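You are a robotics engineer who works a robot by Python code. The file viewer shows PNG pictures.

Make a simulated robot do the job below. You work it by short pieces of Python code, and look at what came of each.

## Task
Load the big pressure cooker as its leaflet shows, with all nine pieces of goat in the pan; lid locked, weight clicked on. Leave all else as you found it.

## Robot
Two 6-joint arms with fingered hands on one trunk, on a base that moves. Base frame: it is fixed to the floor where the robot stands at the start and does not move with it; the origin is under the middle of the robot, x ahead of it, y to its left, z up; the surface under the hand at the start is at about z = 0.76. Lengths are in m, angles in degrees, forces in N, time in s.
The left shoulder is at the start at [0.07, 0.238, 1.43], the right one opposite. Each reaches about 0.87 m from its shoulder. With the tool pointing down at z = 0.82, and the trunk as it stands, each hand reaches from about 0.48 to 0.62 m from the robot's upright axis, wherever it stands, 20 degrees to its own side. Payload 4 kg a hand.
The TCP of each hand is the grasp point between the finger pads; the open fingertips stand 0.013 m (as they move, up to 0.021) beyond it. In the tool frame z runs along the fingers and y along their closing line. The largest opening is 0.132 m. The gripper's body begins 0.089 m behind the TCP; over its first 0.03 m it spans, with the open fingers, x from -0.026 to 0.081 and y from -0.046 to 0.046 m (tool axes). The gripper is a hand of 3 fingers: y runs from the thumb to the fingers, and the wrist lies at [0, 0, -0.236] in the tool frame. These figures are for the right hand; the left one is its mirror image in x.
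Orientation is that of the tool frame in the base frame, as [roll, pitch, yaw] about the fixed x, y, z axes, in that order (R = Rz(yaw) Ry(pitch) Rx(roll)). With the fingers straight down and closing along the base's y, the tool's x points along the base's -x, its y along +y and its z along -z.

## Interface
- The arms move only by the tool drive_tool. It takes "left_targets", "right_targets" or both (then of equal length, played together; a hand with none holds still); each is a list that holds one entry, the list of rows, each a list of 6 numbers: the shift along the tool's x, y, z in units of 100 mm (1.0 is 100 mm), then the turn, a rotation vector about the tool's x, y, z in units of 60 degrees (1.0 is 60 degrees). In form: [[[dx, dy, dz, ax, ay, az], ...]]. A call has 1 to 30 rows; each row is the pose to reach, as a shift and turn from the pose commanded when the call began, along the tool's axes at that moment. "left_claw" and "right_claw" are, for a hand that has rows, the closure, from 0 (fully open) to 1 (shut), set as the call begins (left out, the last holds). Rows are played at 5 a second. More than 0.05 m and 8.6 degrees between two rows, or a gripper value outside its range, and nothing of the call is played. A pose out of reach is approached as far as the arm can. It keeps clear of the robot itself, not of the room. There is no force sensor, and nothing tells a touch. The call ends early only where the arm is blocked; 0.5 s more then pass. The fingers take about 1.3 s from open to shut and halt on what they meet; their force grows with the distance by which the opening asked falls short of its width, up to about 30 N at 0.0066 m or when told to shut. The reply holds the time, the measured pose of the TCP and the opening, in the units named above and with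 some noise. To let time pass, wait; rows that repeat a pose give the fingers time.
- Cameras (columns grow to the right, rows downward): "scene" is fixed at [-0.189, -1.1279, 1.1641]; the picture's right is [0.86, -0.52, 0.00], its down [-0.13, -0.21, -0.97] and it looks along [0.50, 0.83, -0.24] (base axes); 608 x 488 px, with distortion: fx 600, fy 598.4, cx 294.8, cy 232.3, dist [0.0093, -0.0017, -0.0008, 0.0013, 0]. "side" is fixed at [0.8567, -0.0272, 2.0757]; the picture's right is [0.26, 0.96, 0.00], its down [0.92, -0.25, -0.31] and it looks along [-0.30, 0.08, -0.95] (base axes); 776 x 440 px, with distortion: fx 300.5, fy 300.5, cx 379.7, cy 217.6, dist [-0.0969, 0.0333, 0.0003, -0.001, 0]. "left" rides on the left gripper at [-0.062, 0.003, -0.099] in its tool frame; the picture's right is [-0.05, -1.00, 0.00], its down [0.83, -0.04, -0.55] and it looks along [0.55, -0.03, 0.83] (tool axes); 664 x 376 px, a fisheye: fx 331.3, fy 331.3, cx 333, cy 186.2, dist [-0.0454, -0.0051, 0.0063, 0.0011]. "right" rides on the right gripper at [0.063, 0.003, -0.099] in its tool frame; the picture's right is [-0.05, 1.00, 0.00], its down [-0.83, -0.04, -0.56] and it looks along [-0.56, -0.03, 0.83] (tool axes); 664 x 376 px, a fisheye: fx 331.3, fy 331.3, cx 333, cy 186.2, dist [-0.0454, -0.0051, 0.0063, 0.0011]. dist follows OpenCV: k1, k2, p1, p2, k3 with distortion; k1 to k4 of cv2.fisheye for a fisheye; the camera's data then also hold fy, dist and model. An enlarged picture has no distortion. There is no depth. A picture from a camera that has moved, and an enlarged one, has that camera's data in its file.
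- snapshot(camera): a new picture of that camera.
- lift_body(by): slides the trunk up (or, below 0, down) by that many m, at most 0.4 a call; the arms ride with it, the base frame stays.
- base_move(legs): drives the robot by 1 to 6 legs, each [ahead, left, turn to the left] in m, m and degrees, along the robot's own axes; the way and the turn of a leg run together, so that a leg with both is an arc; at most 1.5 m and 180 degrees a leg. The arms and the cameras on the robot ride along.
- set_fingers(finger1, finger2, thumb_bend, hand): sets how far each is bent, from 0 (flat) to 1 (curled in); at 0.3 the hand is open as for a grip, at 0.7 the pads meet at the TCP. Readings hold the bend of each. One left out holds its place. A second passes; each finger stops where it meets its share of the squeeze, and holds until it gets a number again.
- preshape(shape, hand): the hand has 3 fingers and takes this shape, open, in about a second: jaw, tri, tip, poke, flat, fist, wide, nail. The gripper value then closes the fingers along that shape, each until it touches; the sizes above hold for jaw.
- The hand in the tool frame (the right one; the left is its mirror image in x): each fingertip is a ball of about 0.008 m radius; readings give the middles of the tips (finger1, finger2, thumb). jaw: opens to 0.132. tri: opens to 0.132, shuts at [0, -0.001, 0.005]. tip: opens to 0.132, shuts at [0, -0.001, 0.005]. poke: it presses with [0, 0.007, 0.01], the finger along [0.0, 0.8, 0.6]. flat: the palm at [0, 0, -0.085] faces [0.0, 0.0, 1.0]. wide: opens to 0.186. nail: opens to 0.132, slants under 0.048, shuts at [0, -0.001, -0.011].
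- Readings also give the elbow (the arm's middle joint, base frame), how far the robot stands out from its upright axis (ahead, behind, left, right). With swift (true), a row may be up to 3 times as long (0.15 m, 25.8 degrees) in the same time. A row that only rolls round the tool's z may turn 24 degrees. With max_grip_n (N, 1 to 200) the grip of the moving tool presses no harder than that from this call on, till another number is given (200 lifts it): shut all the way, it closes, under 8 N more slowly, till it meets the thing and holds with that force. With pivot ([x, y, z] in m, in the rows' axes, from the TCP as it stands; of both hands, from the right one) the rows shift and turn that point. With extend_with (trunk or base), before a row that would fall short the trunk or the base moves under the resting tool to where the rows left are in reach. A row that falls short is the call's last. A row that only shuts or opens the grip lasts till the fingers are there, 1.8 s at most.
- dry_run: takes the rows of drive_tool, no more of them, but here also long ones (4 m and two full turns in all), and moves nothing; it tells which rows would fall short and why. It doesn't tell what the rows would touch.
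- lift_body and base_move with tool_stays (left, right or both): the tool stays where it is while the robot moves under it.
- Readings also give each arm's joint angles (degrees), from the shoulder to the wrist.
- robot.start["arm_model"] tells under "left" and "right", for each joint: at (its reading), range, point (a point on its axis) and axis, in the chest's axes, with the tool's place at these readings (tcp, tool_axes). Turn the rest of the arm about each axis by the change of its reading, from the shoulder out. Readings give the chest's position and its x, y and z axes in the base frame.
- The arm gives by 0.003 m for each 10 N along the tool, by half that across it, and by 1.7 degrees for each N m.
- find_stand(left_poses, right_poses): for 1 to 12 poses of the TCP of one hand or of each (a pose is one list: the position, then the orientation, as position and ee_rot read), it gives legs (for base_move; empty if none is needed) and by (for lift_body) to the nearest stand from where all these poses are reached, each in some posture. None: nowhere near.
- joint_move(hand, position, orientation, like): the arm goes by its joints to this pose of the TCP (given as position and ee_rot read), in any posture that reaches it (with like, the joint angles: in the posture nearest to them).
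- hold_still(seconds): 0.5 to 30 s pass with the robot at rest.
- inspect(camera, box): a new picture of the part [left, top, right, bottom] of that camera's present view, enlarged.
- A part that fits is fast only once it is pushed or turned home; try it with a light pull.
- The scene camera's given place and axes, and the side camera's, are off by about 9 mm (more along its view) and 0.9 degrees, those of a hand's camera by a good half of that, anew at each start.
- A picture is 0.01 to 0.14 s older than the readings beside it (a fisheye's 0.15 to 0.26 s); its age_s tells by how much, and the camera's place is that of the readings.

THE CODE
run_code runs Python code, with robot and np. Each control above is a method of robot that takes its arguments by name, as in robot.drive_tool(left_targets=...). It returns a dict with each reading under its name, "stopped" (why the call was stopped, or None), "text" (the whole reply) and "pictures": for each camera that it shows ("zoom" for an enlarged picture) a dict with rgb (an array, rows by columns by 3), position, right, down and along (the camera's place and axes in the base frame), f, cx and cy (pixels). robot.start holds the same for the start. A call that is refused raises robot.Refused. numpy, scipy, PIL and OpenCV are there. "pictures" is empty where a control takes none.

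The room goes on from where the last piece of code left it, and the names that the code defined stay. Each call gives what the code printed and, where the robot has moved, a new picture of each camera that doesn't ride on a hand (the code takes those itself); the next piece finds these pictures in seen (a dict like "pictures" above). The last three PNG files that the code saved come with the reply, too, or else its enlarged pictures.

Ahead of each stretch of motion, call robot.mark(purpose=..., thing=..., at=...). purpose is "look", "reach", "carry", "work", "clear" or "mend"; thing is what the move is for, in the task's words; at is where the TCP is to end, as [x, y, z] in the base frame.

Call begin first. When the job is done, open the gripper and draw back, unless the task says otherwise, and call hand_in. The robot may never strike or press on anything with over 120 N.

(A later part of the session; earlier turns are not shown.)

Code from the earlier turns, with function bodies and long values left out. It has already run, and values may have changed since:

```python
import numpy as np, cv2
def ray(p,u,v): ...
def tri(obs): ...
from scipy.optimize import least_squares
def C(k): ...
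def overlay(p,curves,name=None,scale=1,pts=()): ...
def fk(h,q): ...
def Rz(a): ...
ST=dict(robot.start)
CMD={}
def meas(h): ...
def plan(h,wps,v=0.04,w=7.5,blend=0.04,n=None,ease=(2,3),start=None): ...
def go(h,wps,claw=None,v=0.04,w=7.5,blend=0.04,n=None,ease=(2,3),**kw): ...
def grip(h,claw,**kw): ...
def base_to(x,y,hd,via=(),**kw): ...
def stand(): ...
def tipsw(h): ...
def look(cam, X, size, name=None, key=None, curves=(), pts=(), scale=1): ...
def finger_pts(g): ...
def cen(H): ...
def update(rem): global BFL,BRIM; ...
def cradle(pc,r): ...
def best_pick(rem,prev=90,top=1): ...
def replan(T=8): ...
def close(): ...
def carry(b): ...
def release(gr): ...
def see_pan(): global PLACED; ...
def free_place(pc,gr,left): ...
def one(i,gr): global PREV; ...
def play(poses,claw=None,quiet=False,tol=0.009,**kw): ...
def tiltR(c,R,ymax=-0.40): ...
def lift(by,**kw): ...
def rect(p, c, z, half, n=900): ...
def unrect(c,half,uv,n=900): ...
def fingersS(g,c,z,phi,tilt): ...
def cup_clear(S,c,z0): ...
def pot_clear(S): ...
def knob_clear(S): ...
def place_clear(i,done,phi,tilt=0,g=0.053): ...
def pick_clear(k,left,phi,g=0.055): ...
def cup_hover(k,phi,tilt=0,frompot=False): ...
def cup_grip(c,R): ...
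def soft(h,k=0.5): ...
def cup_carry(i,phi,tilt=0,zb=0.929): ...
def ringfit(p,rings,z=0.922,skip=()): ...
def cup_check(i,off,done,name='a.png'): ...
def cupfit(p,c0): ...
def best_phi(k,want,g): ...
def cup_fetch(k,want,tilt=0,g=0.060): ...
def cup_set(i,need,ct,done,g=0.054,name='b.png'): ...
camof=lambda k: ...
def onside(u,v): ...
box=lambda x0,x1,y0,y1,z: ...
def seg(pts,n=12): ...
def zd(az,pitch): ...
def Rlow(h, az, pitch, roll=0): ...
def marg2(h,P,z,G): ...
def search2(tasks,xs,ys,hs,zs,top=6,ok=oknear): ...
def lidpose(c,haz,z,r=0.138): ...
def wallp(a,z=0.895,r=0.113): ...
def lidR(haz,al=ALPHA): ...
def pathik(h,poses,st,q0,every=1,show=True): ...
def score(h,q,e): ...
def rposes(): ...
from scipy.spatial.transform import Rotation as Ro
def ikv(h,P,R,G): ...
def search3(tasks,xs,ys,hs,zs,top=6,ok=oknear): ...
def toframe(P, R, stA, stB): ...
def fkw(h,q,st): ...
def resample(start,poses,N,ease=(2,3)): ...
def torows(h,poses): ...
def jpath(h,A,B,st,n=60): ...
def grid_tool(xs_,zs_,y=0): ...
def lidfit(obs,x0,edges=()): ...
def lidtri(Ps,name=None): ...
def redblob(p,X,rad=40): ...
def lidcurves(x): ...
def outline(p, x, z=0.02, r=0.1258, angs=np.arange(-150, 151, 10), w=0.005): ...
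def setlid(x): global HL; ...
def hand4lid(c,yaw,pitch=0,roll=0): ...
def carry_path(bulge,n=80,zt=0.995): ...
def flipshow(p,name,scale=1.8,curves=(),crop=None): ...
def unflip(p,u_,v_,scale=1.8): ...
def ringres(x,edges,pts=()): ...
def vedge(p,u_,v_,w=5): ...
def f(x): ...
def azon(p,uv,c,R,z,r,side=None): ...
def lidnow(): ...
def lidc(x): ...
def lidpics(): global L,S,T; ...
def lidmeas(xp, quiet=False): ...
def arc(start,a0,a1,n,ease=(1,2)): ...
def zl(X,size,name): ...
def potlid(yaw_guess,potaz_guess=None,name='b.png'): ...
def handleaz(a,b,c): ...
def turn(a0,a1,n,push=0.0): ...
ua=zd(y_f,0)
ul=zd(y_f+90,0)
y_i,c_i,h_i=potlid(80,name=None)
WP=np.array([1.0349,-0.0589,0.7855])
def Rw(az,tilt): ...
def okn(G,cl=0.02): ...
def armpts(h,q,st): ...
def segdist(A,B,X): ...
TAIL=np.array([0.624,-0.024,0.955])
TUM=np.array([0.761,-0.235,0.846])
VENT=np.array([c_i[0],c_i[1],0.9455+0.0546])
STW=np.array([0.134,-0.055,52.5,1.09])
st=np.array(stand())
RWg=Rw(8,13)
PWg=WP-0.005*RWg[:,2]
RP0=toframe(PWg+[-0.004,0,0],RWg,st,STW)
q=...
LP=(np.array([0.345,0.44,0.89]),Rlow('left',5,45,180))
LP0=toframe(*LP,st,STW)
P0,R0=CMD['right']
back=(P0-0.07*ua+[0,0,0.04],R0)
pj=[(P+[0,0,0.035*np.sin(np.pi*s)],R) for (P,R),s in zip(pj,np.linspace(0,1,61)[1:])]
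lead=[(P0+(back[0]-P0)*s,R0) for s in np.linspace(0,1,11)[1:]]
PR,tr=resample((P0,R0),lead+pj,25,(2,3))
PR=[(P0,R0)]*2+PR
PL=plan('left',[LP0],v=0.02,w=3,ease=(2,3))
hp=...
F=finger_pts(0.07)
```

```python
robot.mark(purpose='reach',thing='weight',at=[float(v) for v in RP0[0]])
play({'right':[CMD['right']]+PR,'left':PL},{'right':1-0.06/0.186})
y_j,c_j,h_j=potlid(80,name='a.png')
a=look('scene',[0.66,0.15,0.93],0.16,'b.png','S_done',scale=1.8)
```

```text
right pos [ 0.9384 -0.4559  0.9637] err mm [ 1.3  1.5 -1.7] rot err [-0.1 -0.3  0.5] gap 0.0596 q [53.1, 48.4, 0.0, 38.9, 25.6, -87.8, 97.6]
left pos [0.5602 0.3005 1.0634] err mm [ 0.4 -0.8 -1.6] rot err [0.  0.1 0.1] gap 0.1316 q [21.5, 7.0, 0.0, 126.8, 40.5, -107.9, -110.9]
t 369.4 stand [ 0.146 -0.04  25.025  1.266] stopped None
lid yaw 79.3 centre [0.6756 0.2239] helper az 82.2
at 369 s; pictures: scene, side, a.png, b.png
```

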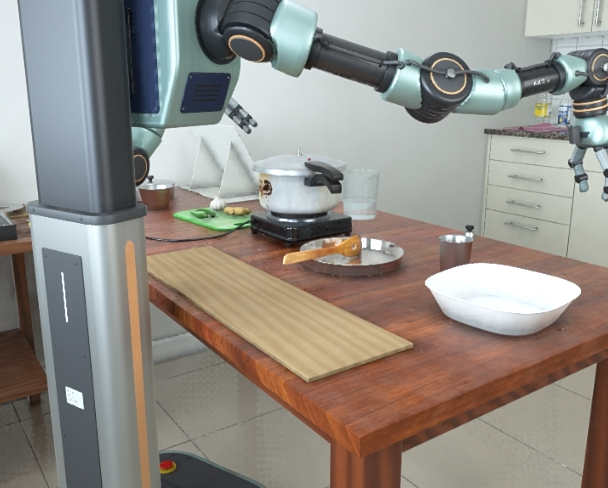

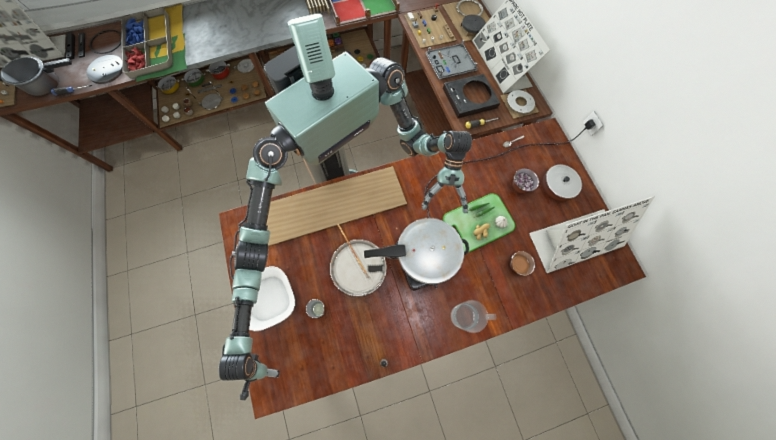

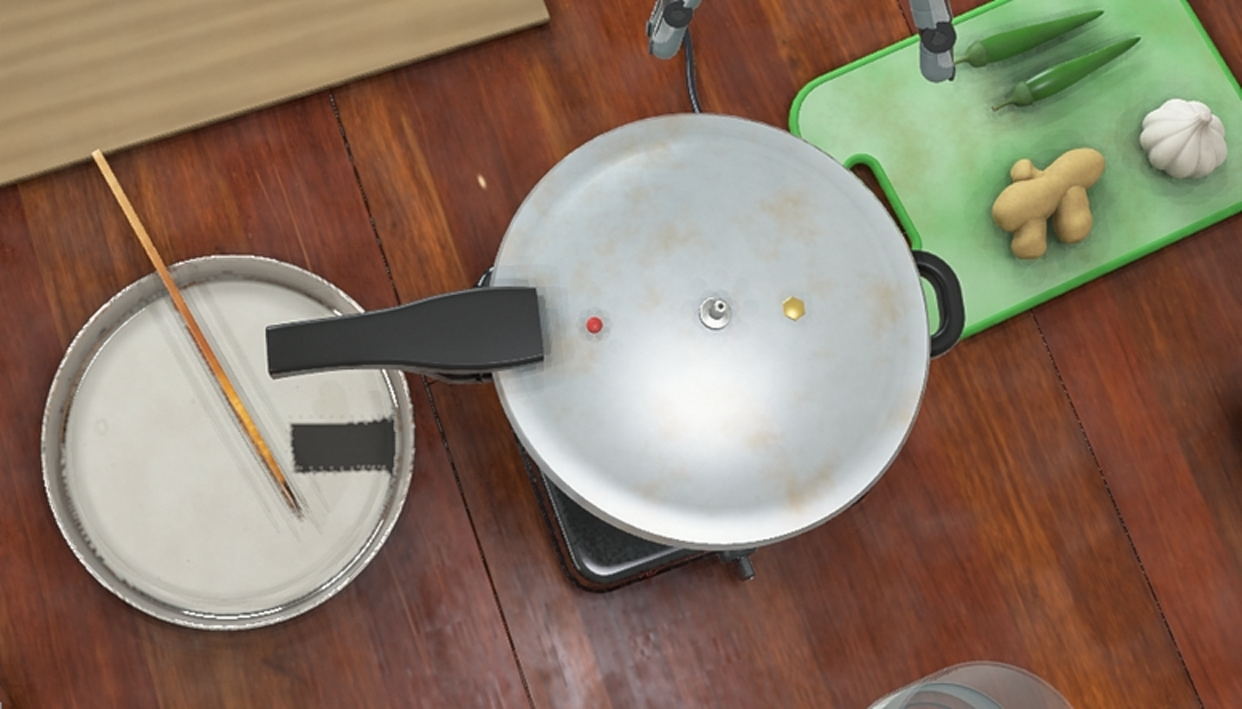

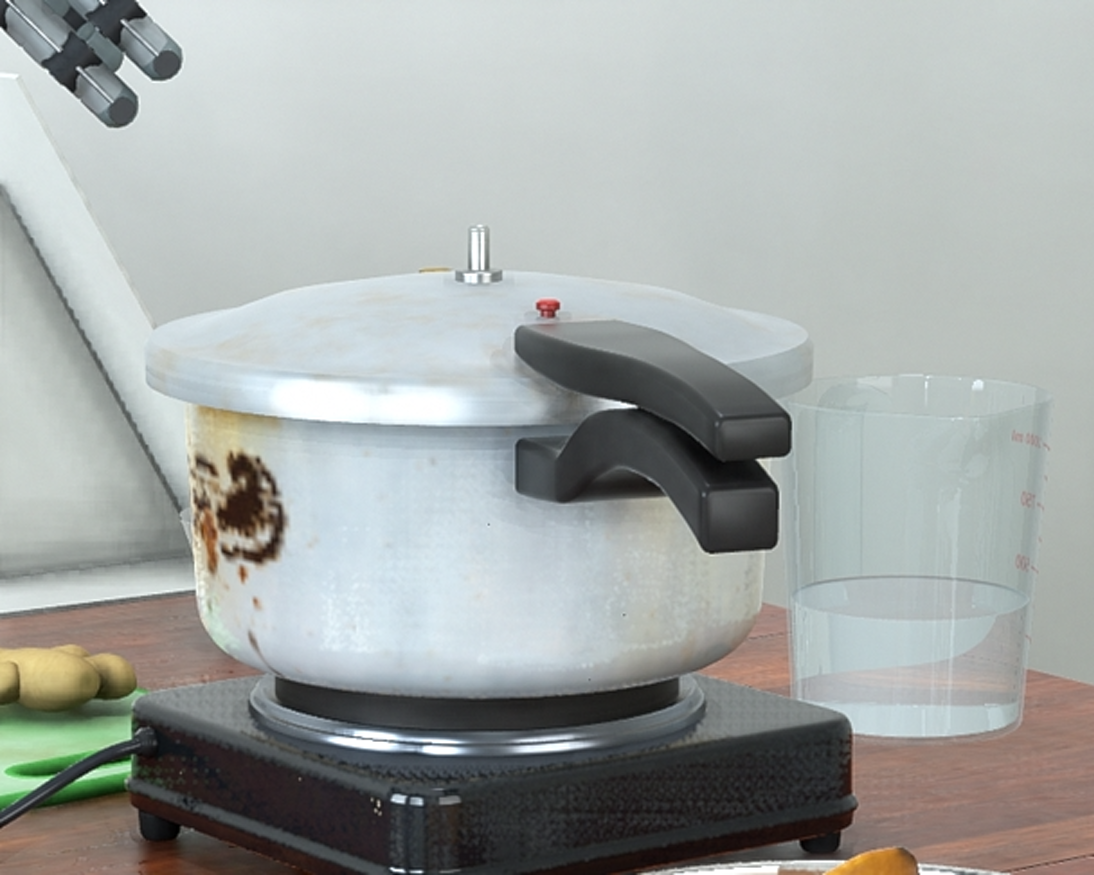

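```python
S=C('S_done');T=C('T_c')
VT,e=tri([(S,479/1.8,227/1.8),(T,721/1.6,306/1.6)]);print('vent top',VT.round(4),e)
robot.mark(purpose='reach',thing='weight',at=[float(PWg[0]),float(PWg[1]),0.964])
r=base_to(*STW[:3]);print(r['text'][:300])
st=np.array(stand());q=np.array(ST['right_joint angles']);print([x_.round(3) for x_ in armpts('right',q,st)],ST['right_elbow'],ST['left_elbow'])
```

```text
vent top [0.6765 0.2244 1.0007] [0.0006615391211313974, 0.0006615391211311279]
[[-0.018975760636433345, -0.003797648660283805, 27.47514516911146]]
left pos [0.3419 0.4399 1.0629] err mm [0. 0. 0.] rot err [0. 0. 0.] gap 0.1316 q [21.5, 7.0, 0.0, 126.8, 40.5, -107.9, -110.9]
right pos [ 1.0299 -0.0553  0.965 ] err mm [0. 0. 0.] rot err [0. 0. 0.] gap 0.0596 q [53.4, 48.4, 0.0, 38.5, 25.3, -87.8, 97.4]
t 371.6 stand [ 0.133 -0.053 52.603  1.265] stopped None
time_s: 371.6
left_position: [0.3419, 0.4399, 1.0629]
left_ee_rot: [-180.0, -45.0, 5.1]
left_finger_gap: 0.1316
left_shape: jaw
left_bend: [0.3, 0.3, 0.3]
left_fingertips: [[-0.0118, 0.0731, 0.0054], [0.0118, 0.0739, 0.0057], [0.0003, -0.0751, 0.0049]]
left_joint angles: [21.5, 7.0, 0.0, 126.8, 40.5
[array([ 0.362, -0.144,  1.266]), array([ 0.667, -0.14 ,  1.164]), array([ 0.974, -0.066,  1.198]), array([ 1.028, -0.058,  0.968])] [0.6651, -0.1392, 1.1635] [0.0409, 0.2823, 0.9814]
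at 372 s; pictures: scene, side
```

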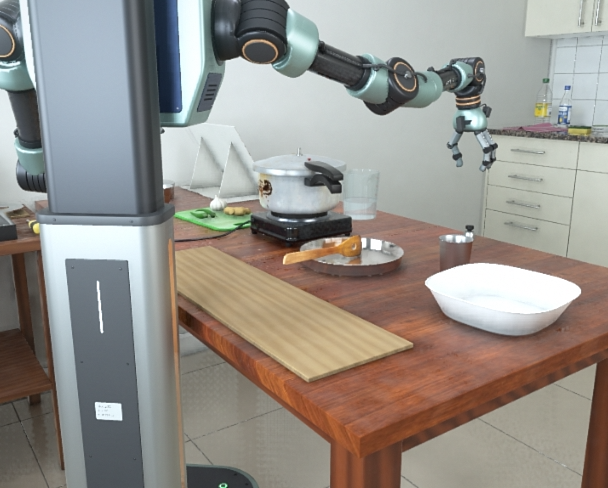

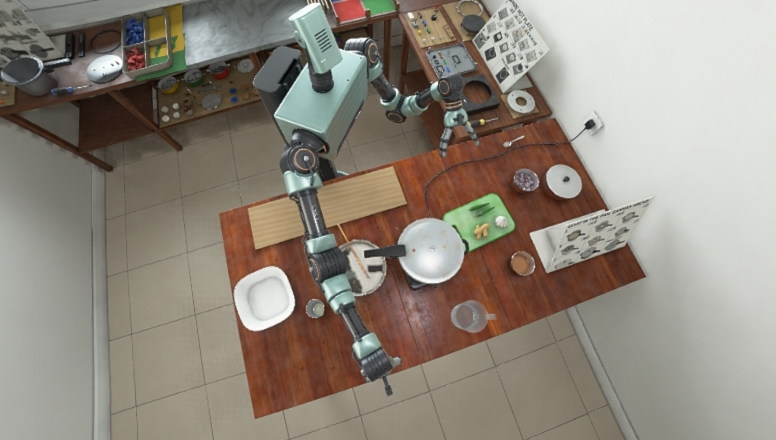

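```python
robot.mark(purpose='reach',thing='weight',at=[float(PWg[0]),float(PWg[1]),0.825])
lift(-0.14)
print(tipsw('right').round(4))
def wcurves(b,ax=np.array([0,0,1.])):
    ax=np.array(ax,float)/np.linalg.norm(ax);e1=np.cross(ax,[0,1.,0]);e1/=np.linalg.norm(e1);e2=np.cross(ax,e1);t=np.linspace(0,2*np.pi,28,endpoint=False)[:,None]
    return [np.concatenate([b+z*ax+r_*(np.cos(t)*e1+np.sin(t)*e2) for z,r_ in ((0,0.0147),(0.0147,0.0147),(0.0335,0.011))])]
WB=np.array([1.0349,-0.0589,0.7615])
a=look('right',[1.035,-0.059,0.795],0.05,'a.png','R_w',curves=wcurves(WB),scale=1.3)
b=look('scene',[1.035,-0.059,0.81],0.06,'b.png','S_w3',curves=wcurves(WB)+[tipsw('right')],scale=1.6)
```

```text
left pos [0.3421 0.4387 0.926 ] err mm [0. 0. 0.] rot err [0. 0. 0.] gap 0.1316 q [21.6, 7.1, 0.0, 126.9, 40.7, -107.9, -110.8]
right pos [ 1.0293 -0.0572  0.8272] err mm [0. 0. 0.] rot err [0. 0. 0.] gap 0.0596 q [53.3, 48.4, 0.0, 38.8, 25.4, -87.9, 97.6]
t 373.8 stand [ 0.133 -0.054 52.59   1.126] stopped None
[[ 1.048  -0.0934  0.8254]
 [ 1.0252 -0.0968  0.8188]
 [ 1.0246 -0.0178  0.8232]]
at 374 s; pictures: scene, side, a.png, b.png
```

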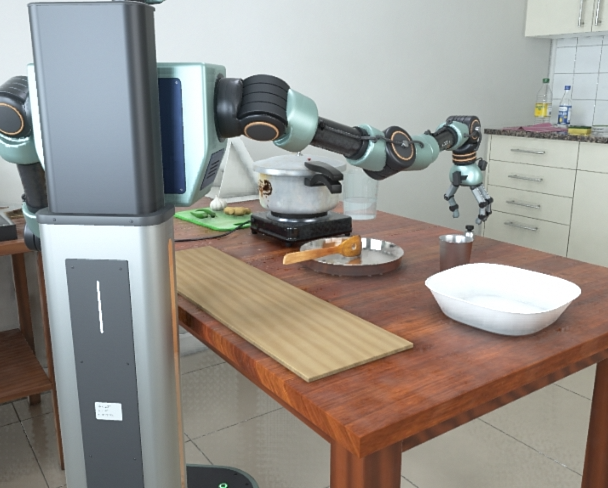

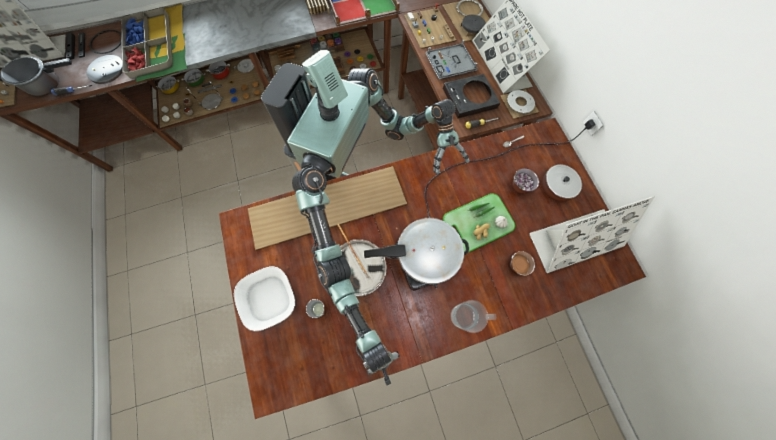

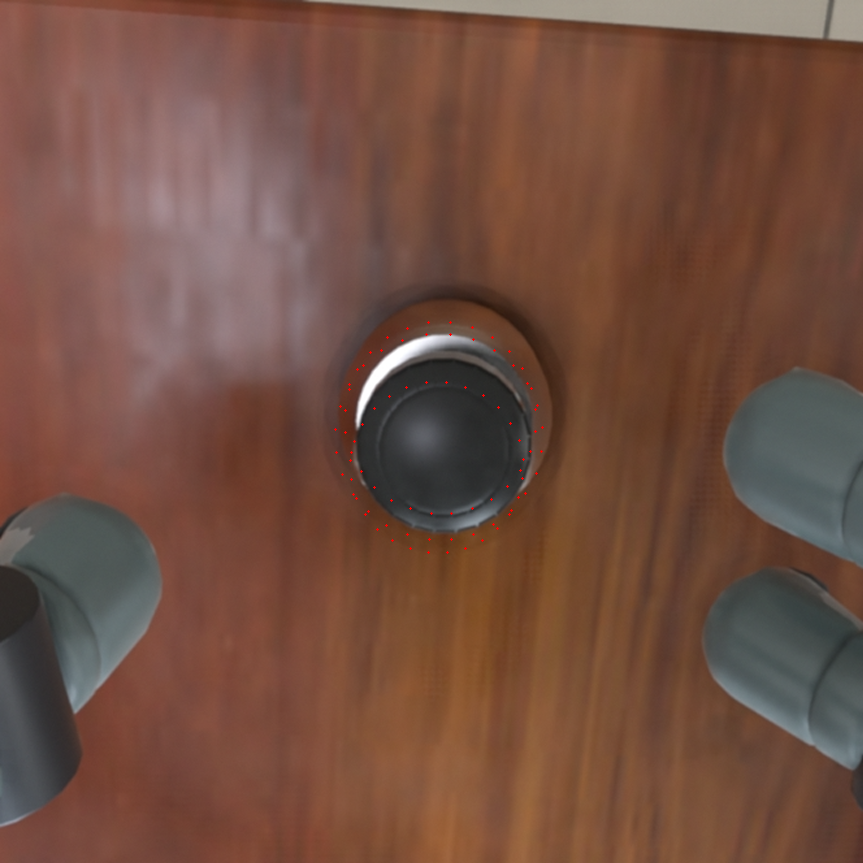

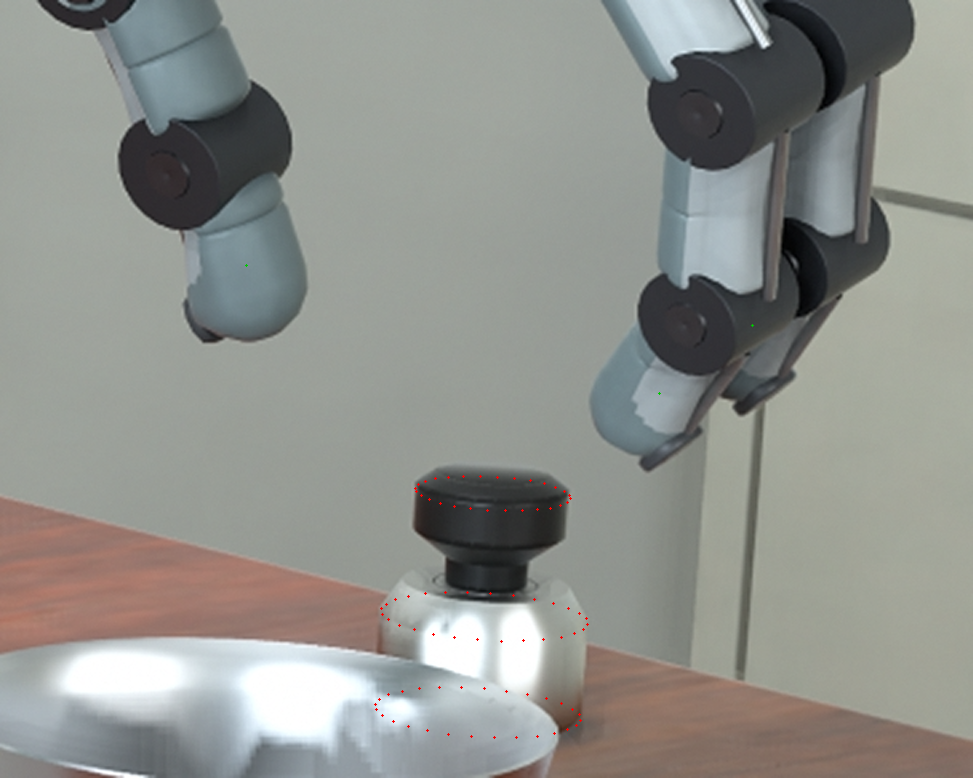

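```python
WT=np.array([1.0371,-0.0593,0.7868])
PWg=WT-0.005*RWg[:,2]-0.002*RWg[:,1]
print(PWg,ikv('right',PWg,RWg,np.array([stand()])))
robot.mark(purpose='reach',thing='weight',at=[float(v) for v in PWg])
go('right',[(PWg+[0,0,0.022],RWg,0.006),(PWg,RWg)],claw=1-0.042/0.186,v=0.008,ease=(1,3))
print(tipsw('right').round(4))
a=look('right',[1.037,-0.059,0.785],0.04,'a.png','R_w',curves=wcurves(WB+[0.0025,-0.0005,0]),scale=1.3)
b=look('scene',[1.035,-0.059,0.795],0.045,'b.png','S_w3',curves=wcurves(WB)+[tipsw('right')],scale=1.6)
```

```text
[ 1.0357 -0.0575  0.7917] (array([[ 60.4024,  45.607 ,   0.    ,  23.0553,  19.7989, -78.4177,  93.5374]]), array([1.5277]))
right pos [ 1.0357 -0.0564  0.7886] err mm [-0.   1.1 -3.1] rot err [0.1 0.  0. ] gap 0.0417 q [57.9, 46.1, 0.0, 26.6, 21.6, -79.7, 94.5]
t 375.6 stand [ 0.133 -0.053 52.59   1.126] stopped None
[[ 1.0526 -0.0836  0.7869]
 [ 1.0293 -0.0861  0.7806]
 [ 1.0326 -0.0261  0.7843]]
at 376 s; pictures: scene, side, a.png, b.png
```

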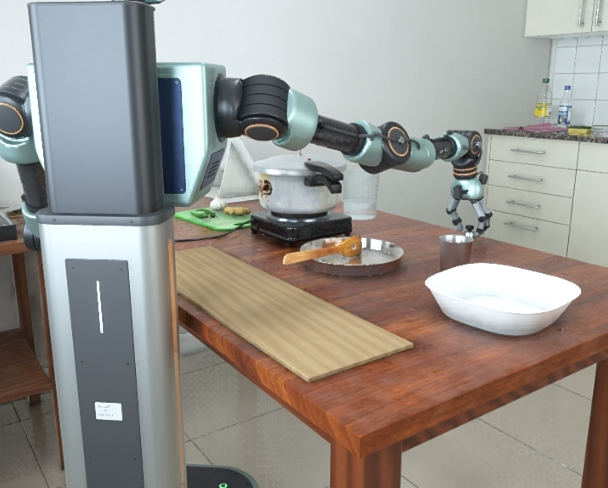

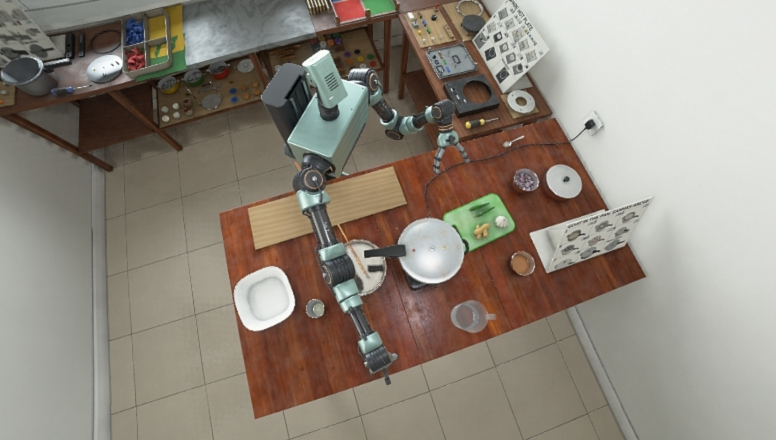

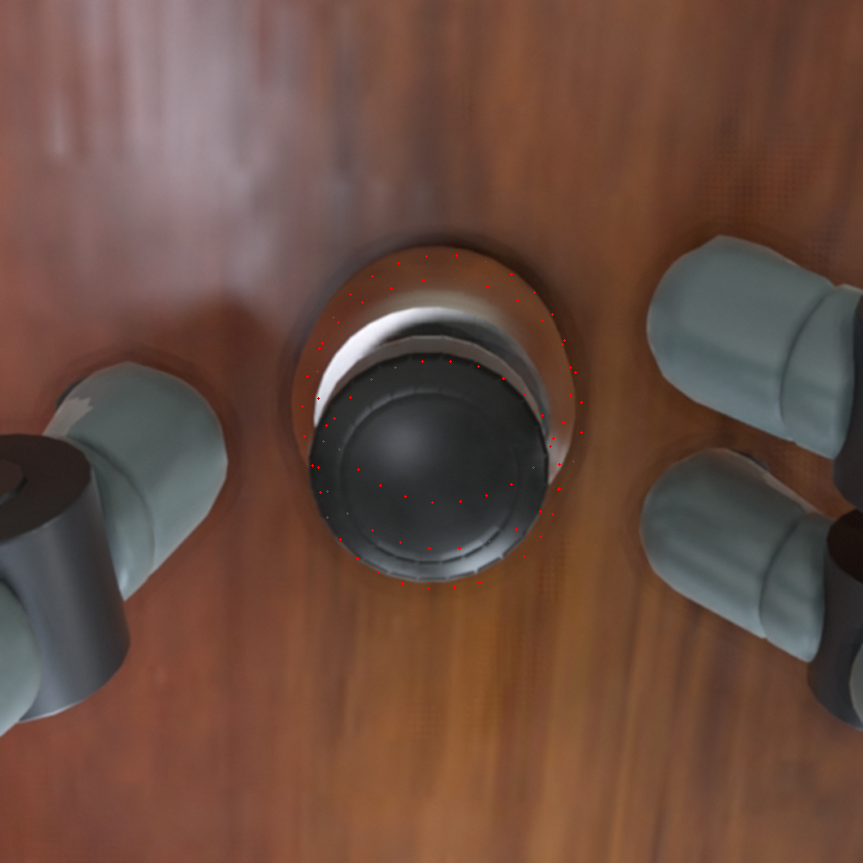

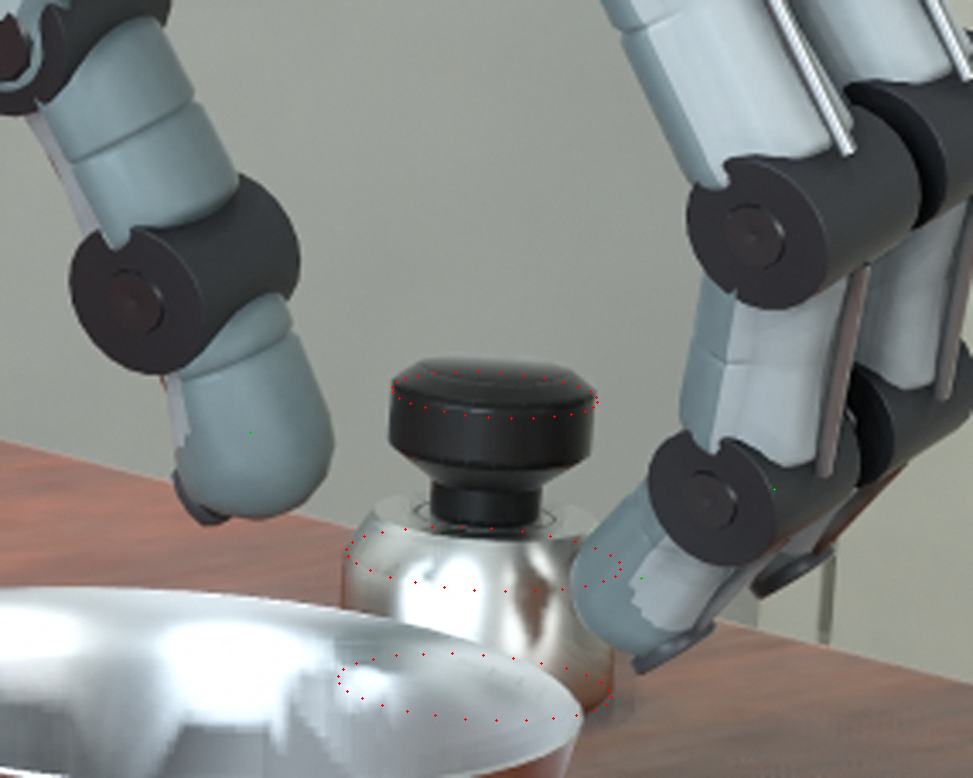

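```python
P0,R0=CMD['right']
play({'right':[(P0+[0.0003,0,0.002],R0)]*2},{'right':1-0.032/0.186},quiet=True)
print(tipsw('right').round(4))
grip('right',1.0,max_grip_n=25)
print(ST['right_finger_gap'],ST['right_bend']);print(tipsw('right').round(4))
a=look('right',[1.037,-0.059,0.785],0.04,'a.png','R_w',curves=wcurves(WB+[0.0025,-0.0005,0]),scale=1.3)
b=look('scene',[1.035,-0.059,0.795],0.045,'b.png','S_w3',curves=wcurves(WB)+[tipsw('right')],scale=1.6)
```

```text
[[ 1.0523 -0.0728  0.7897]
 [ 1.0284 -0.0774  0.7842]
 [ 1.0353 -0.0385  0.7886]]
right pos [ 1.0366 -0.0568  0.7907] err mm [ 0.6  0.7 -3. ] rot err [0.1 0.  0. ] gap 0.0143 q [57.9, 46.2, 0.0, 26.8, 21.7, -80.0, 94.5]
t 377.6 stand [ 0.133 -0.054 52.59   1.126] stopped None
0.0143 [0.66, 0.64, 0.66]
[[ 1.0513 -0.069   0.7872]
 [ 1.0286 -0.0758  0.7829]
 [ 1.0349 -0.0413  0.7866]]
at 378 s; pictures: scene, side, a.png, b.png
```

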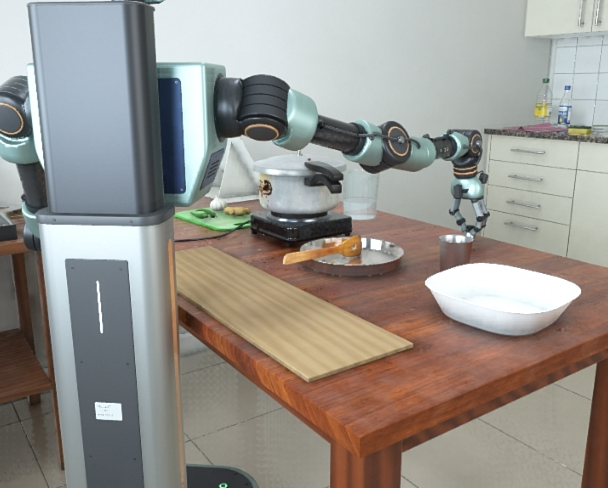

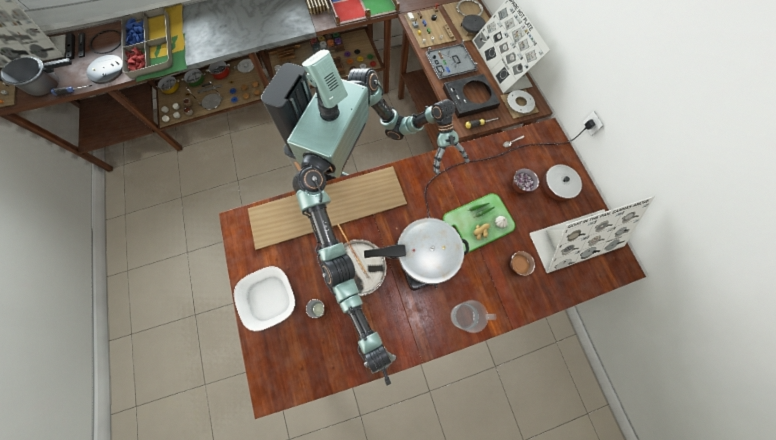

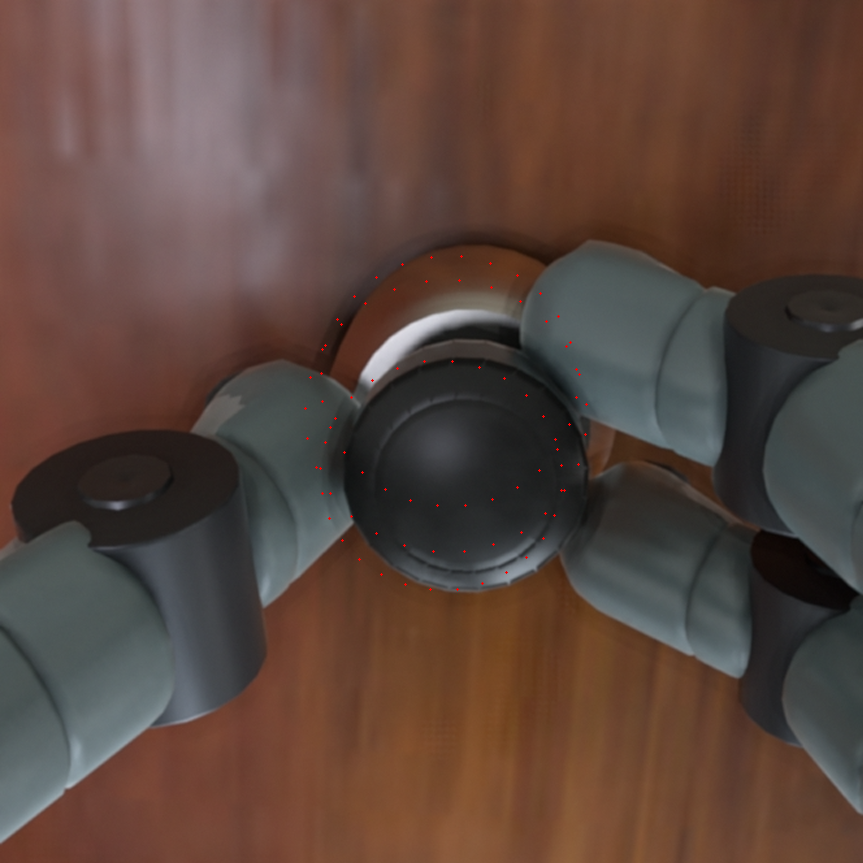

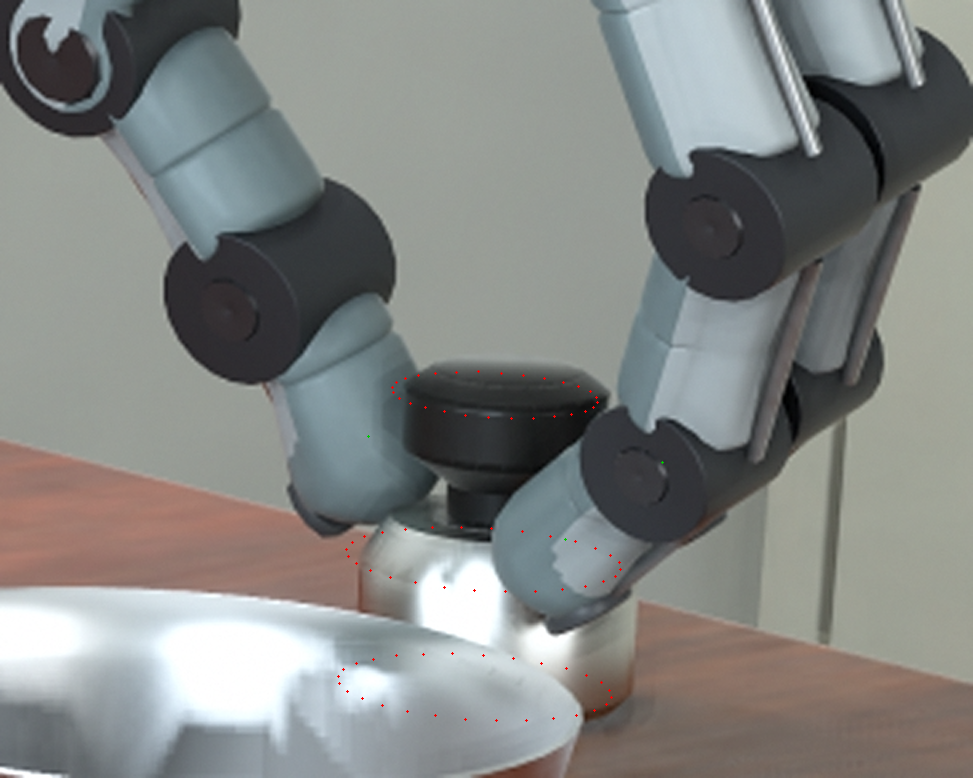

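```python
print(ST['trunk travel left (down, up)'])
robot.mark(purpose='carry',thing='weight',at=[1.036,-0.057,1.145])
lift(0.355)
P,Rh=meas('right');print(ST['right_finger_gap'],ST['right_bend'])
gb=P+0.005*Rh[:,2]+0.002*Rh[:,1]-[0,0,0.024]
a=look('right',gb+[0,0,0.02],0.04,'a.png','R_w',curves=wcurves(gb),scale=1.3)
b=look('scene',gb+[0,0,0.02],0.04,'b.png','S_w3',curves=wcurves(gb),scale=1.6)
c=look('left',gb+[0,0,0.02],0.05,None,'L_w');flipshow(c,'c.png',1.3,wcurves(gb))
```

```text
[-0.571, 0.369]
left pos [0.3441 0.4399 1.2784] err mm [0. 0. 0.] rot err [0. 0. 0.] gap 0.1316 q [21.5, 6.9, 0.0, 126.8, 40.5, -107.9, -110.9]
right pos [ 1.0365 -0.0569  1.1432] err mm [0. 0. 0.] rot err [0. 0. 0.] gap 0.013 q [58.4, 46.1, 0.0, 26.2, 21.3, -79.9, 94.3]
t 382.5 stand [ 0.135 -0.053 52.59   1.479] stopped None
0.013 [0.66, 0.66, 0.67]
at 382 s; pictures: scene, side, a.png, b.png, c.png
```

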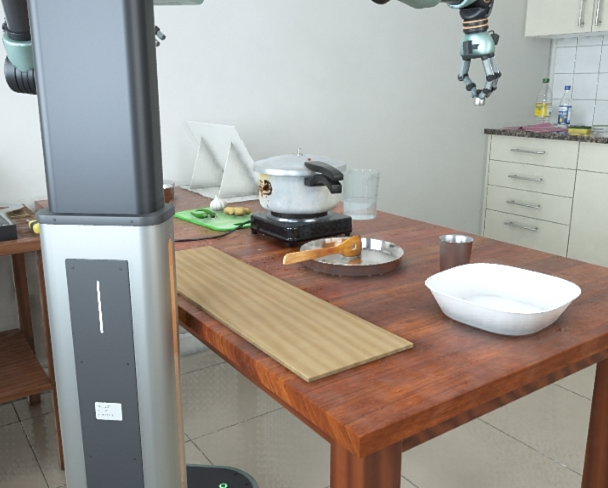

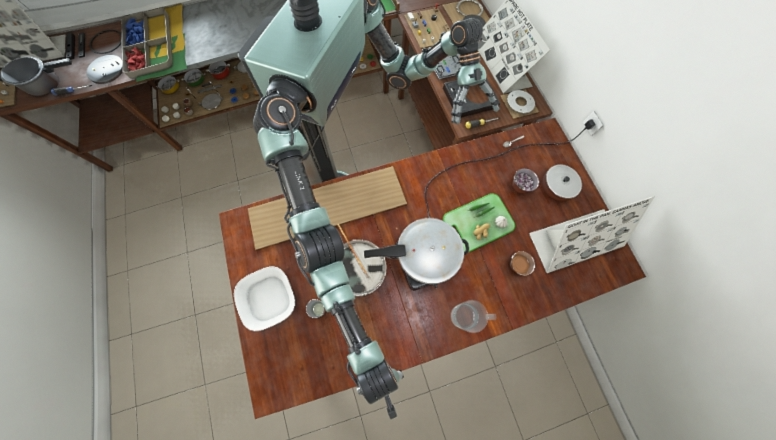

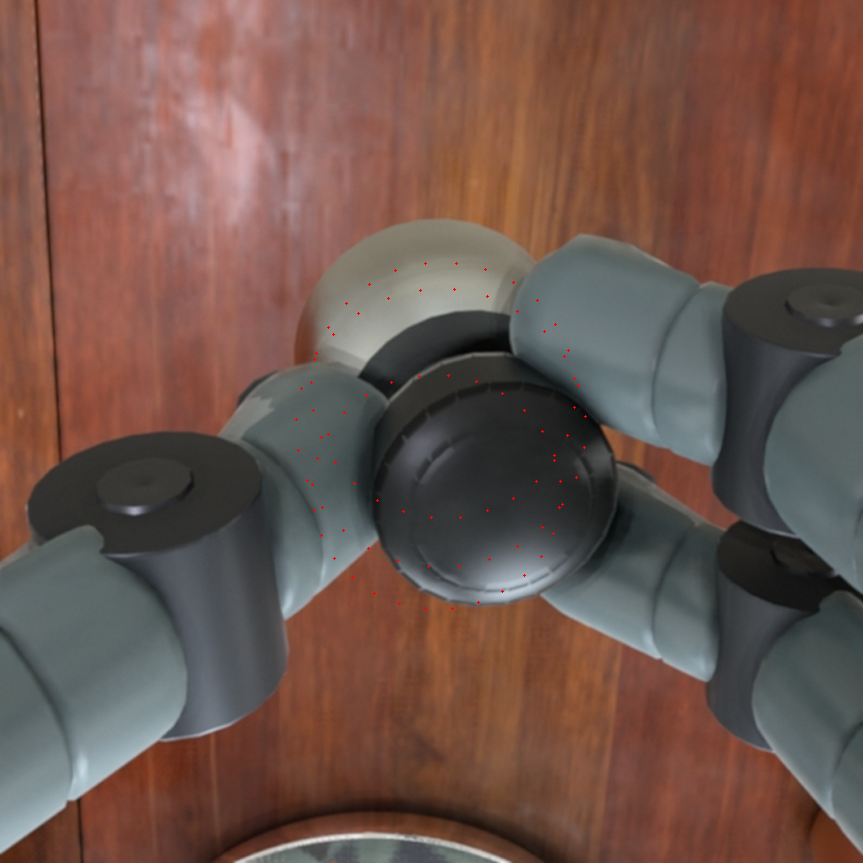

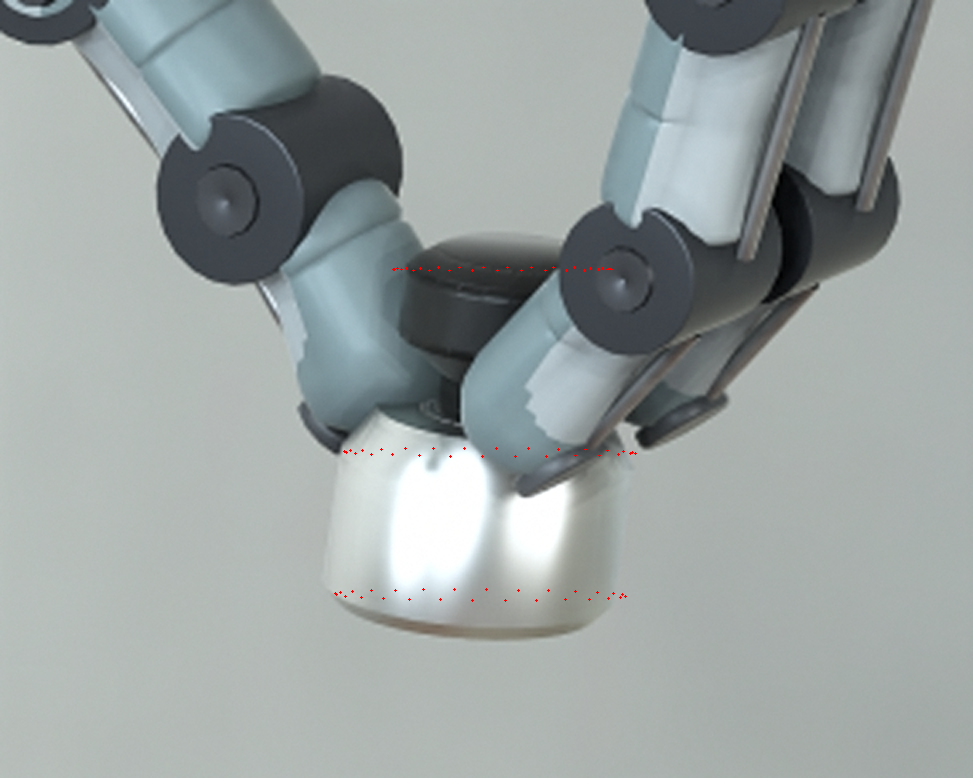

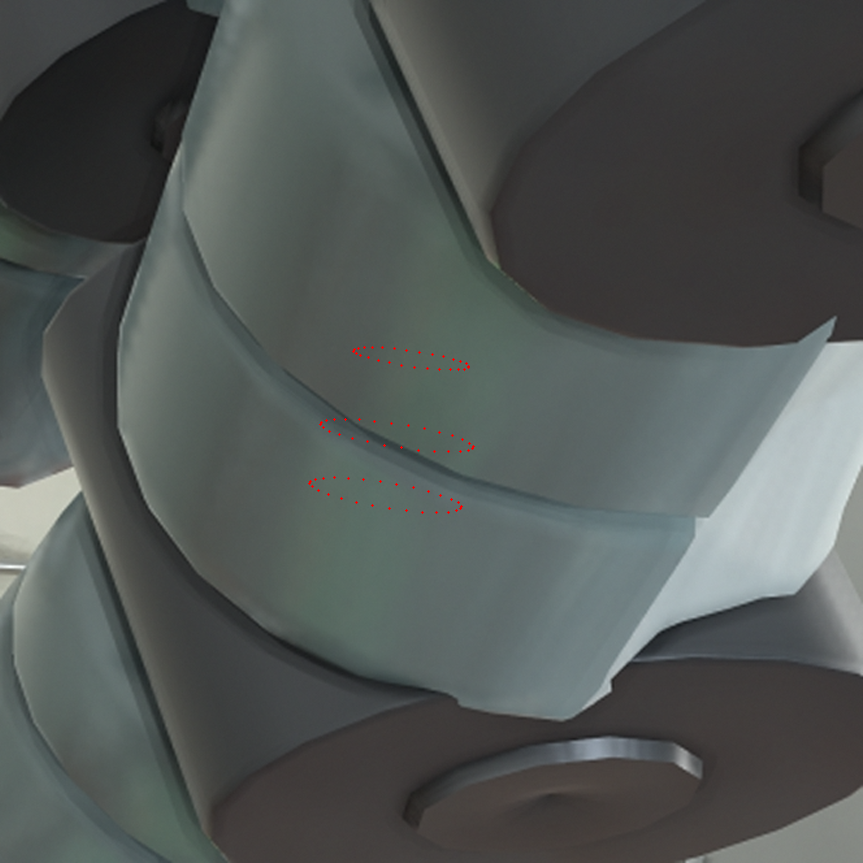

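```python
WPROF=np.array([(0,0.0135),(0.0012,0.0147),(0.0147,0.0147),(0.0197,0.0115),(0.0198,0.0059),(0.0236,0.0059),(0.028,0.0109),(0.0335,0.011),(0.0367,0.007),(0.0375,0.0005)])
def wframe(x):
    ax=np.array([np.tan(np.radians(x[3])),np.tan(np.radians(x[4])),1.]);ax/=np.linalg.norm(ax);e1=np.cross([0,1.,0],ax);e1/=np.linalg.norm(e1);return ax,e1,np.cross(ax,e1)
def wring(x,z,r_,n=360):
    ax,e1,e2=wframe(x);t=np.linspace(0,2*np.pi,n,endpoint=False)[:,None];return x[:3]+z*ax+r_*(np.cos(t)*e1+np.sin(t)*e2)
def wres(x,obs):
    ax,e1,e2=wframe(x);out=[]
    for p,kind,pts in obs:
        for u_,v_ in pts:
            d=ray(p,u_,v_)
            if kind=='side':
                n=np.cross(ax,d);n/=np.linalg.norm(n);out.append((abs((x[:3]-p['position'])@n)-0.0147)*1000)
            else:
                Q=wring(x,*kind);W=Q-p['position'];dist=np.linalg.norm(np.cross(W,d),axis=1);i=dist.argmin()
                nn=np.cross(Q[(i+1)%360]-Q[i-1],d);nn/=np.linalg.norm(nn);out.append(W[i]@nn*1000)
    return np.array(out)
def wc2(x): return [np.concatenate([wring(x,z,r_,28) for z,r_ in ((0.0012,0.0147),(0.0147,0.0147),(0.0335,0.011))])]
sc=lambda pts,k:[((u_+.5)/k-.5,(v_+.5)/k-.5) for u_,v_ in pts]
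A=C('R_w');B=C('S_w3')
obs=[(B,'side',sc([(336,470),(324,570),(630,490),(617,590)],1.6)),(B,(0,0.0135),sc([(400,628),(480,638),(560,633)],1.6)),(B,(0.0335,0.011),sc([(440,289),(480,294),(520,297)],1.6)),
     (A,(0.0012,0.0147),sc([(437,220),(350,255),(520,250),(303,325)],1.3)),(A,(0.0335,0.011),sc([(495,604),(400,565),(590,555),(375,500),(617,485),(490,382)],1.3))]
s=least_squares(wres,[*gb,-6,-10],args=(obs,),x_scale=[.001,.001,.001,1,1]);xw=s.x;print(xw.round(4),s.fun.round(1))
overlay(A,wc2(xw),'a.png',1.3);overlay(B,wc2(xw),'b.png',1.6)
c=look('left',VT,0.04,None,'L_w');flipshow(c,'c.png',1.3,[VT[None]])
```

```text
[  1.0412  -0.0551   1.1143  -6.3754 -15.5405] [ 1.8  0.9 -1.3 -0.5  1.2  0.6  0.   0.5 -0.7 -1.3  1.5  0.1  2.1 -1.1  0.2 -0.5  0.6  0.1  0.5  0.4]
at 382 s; pictures: a.png, b.png, c.png
```

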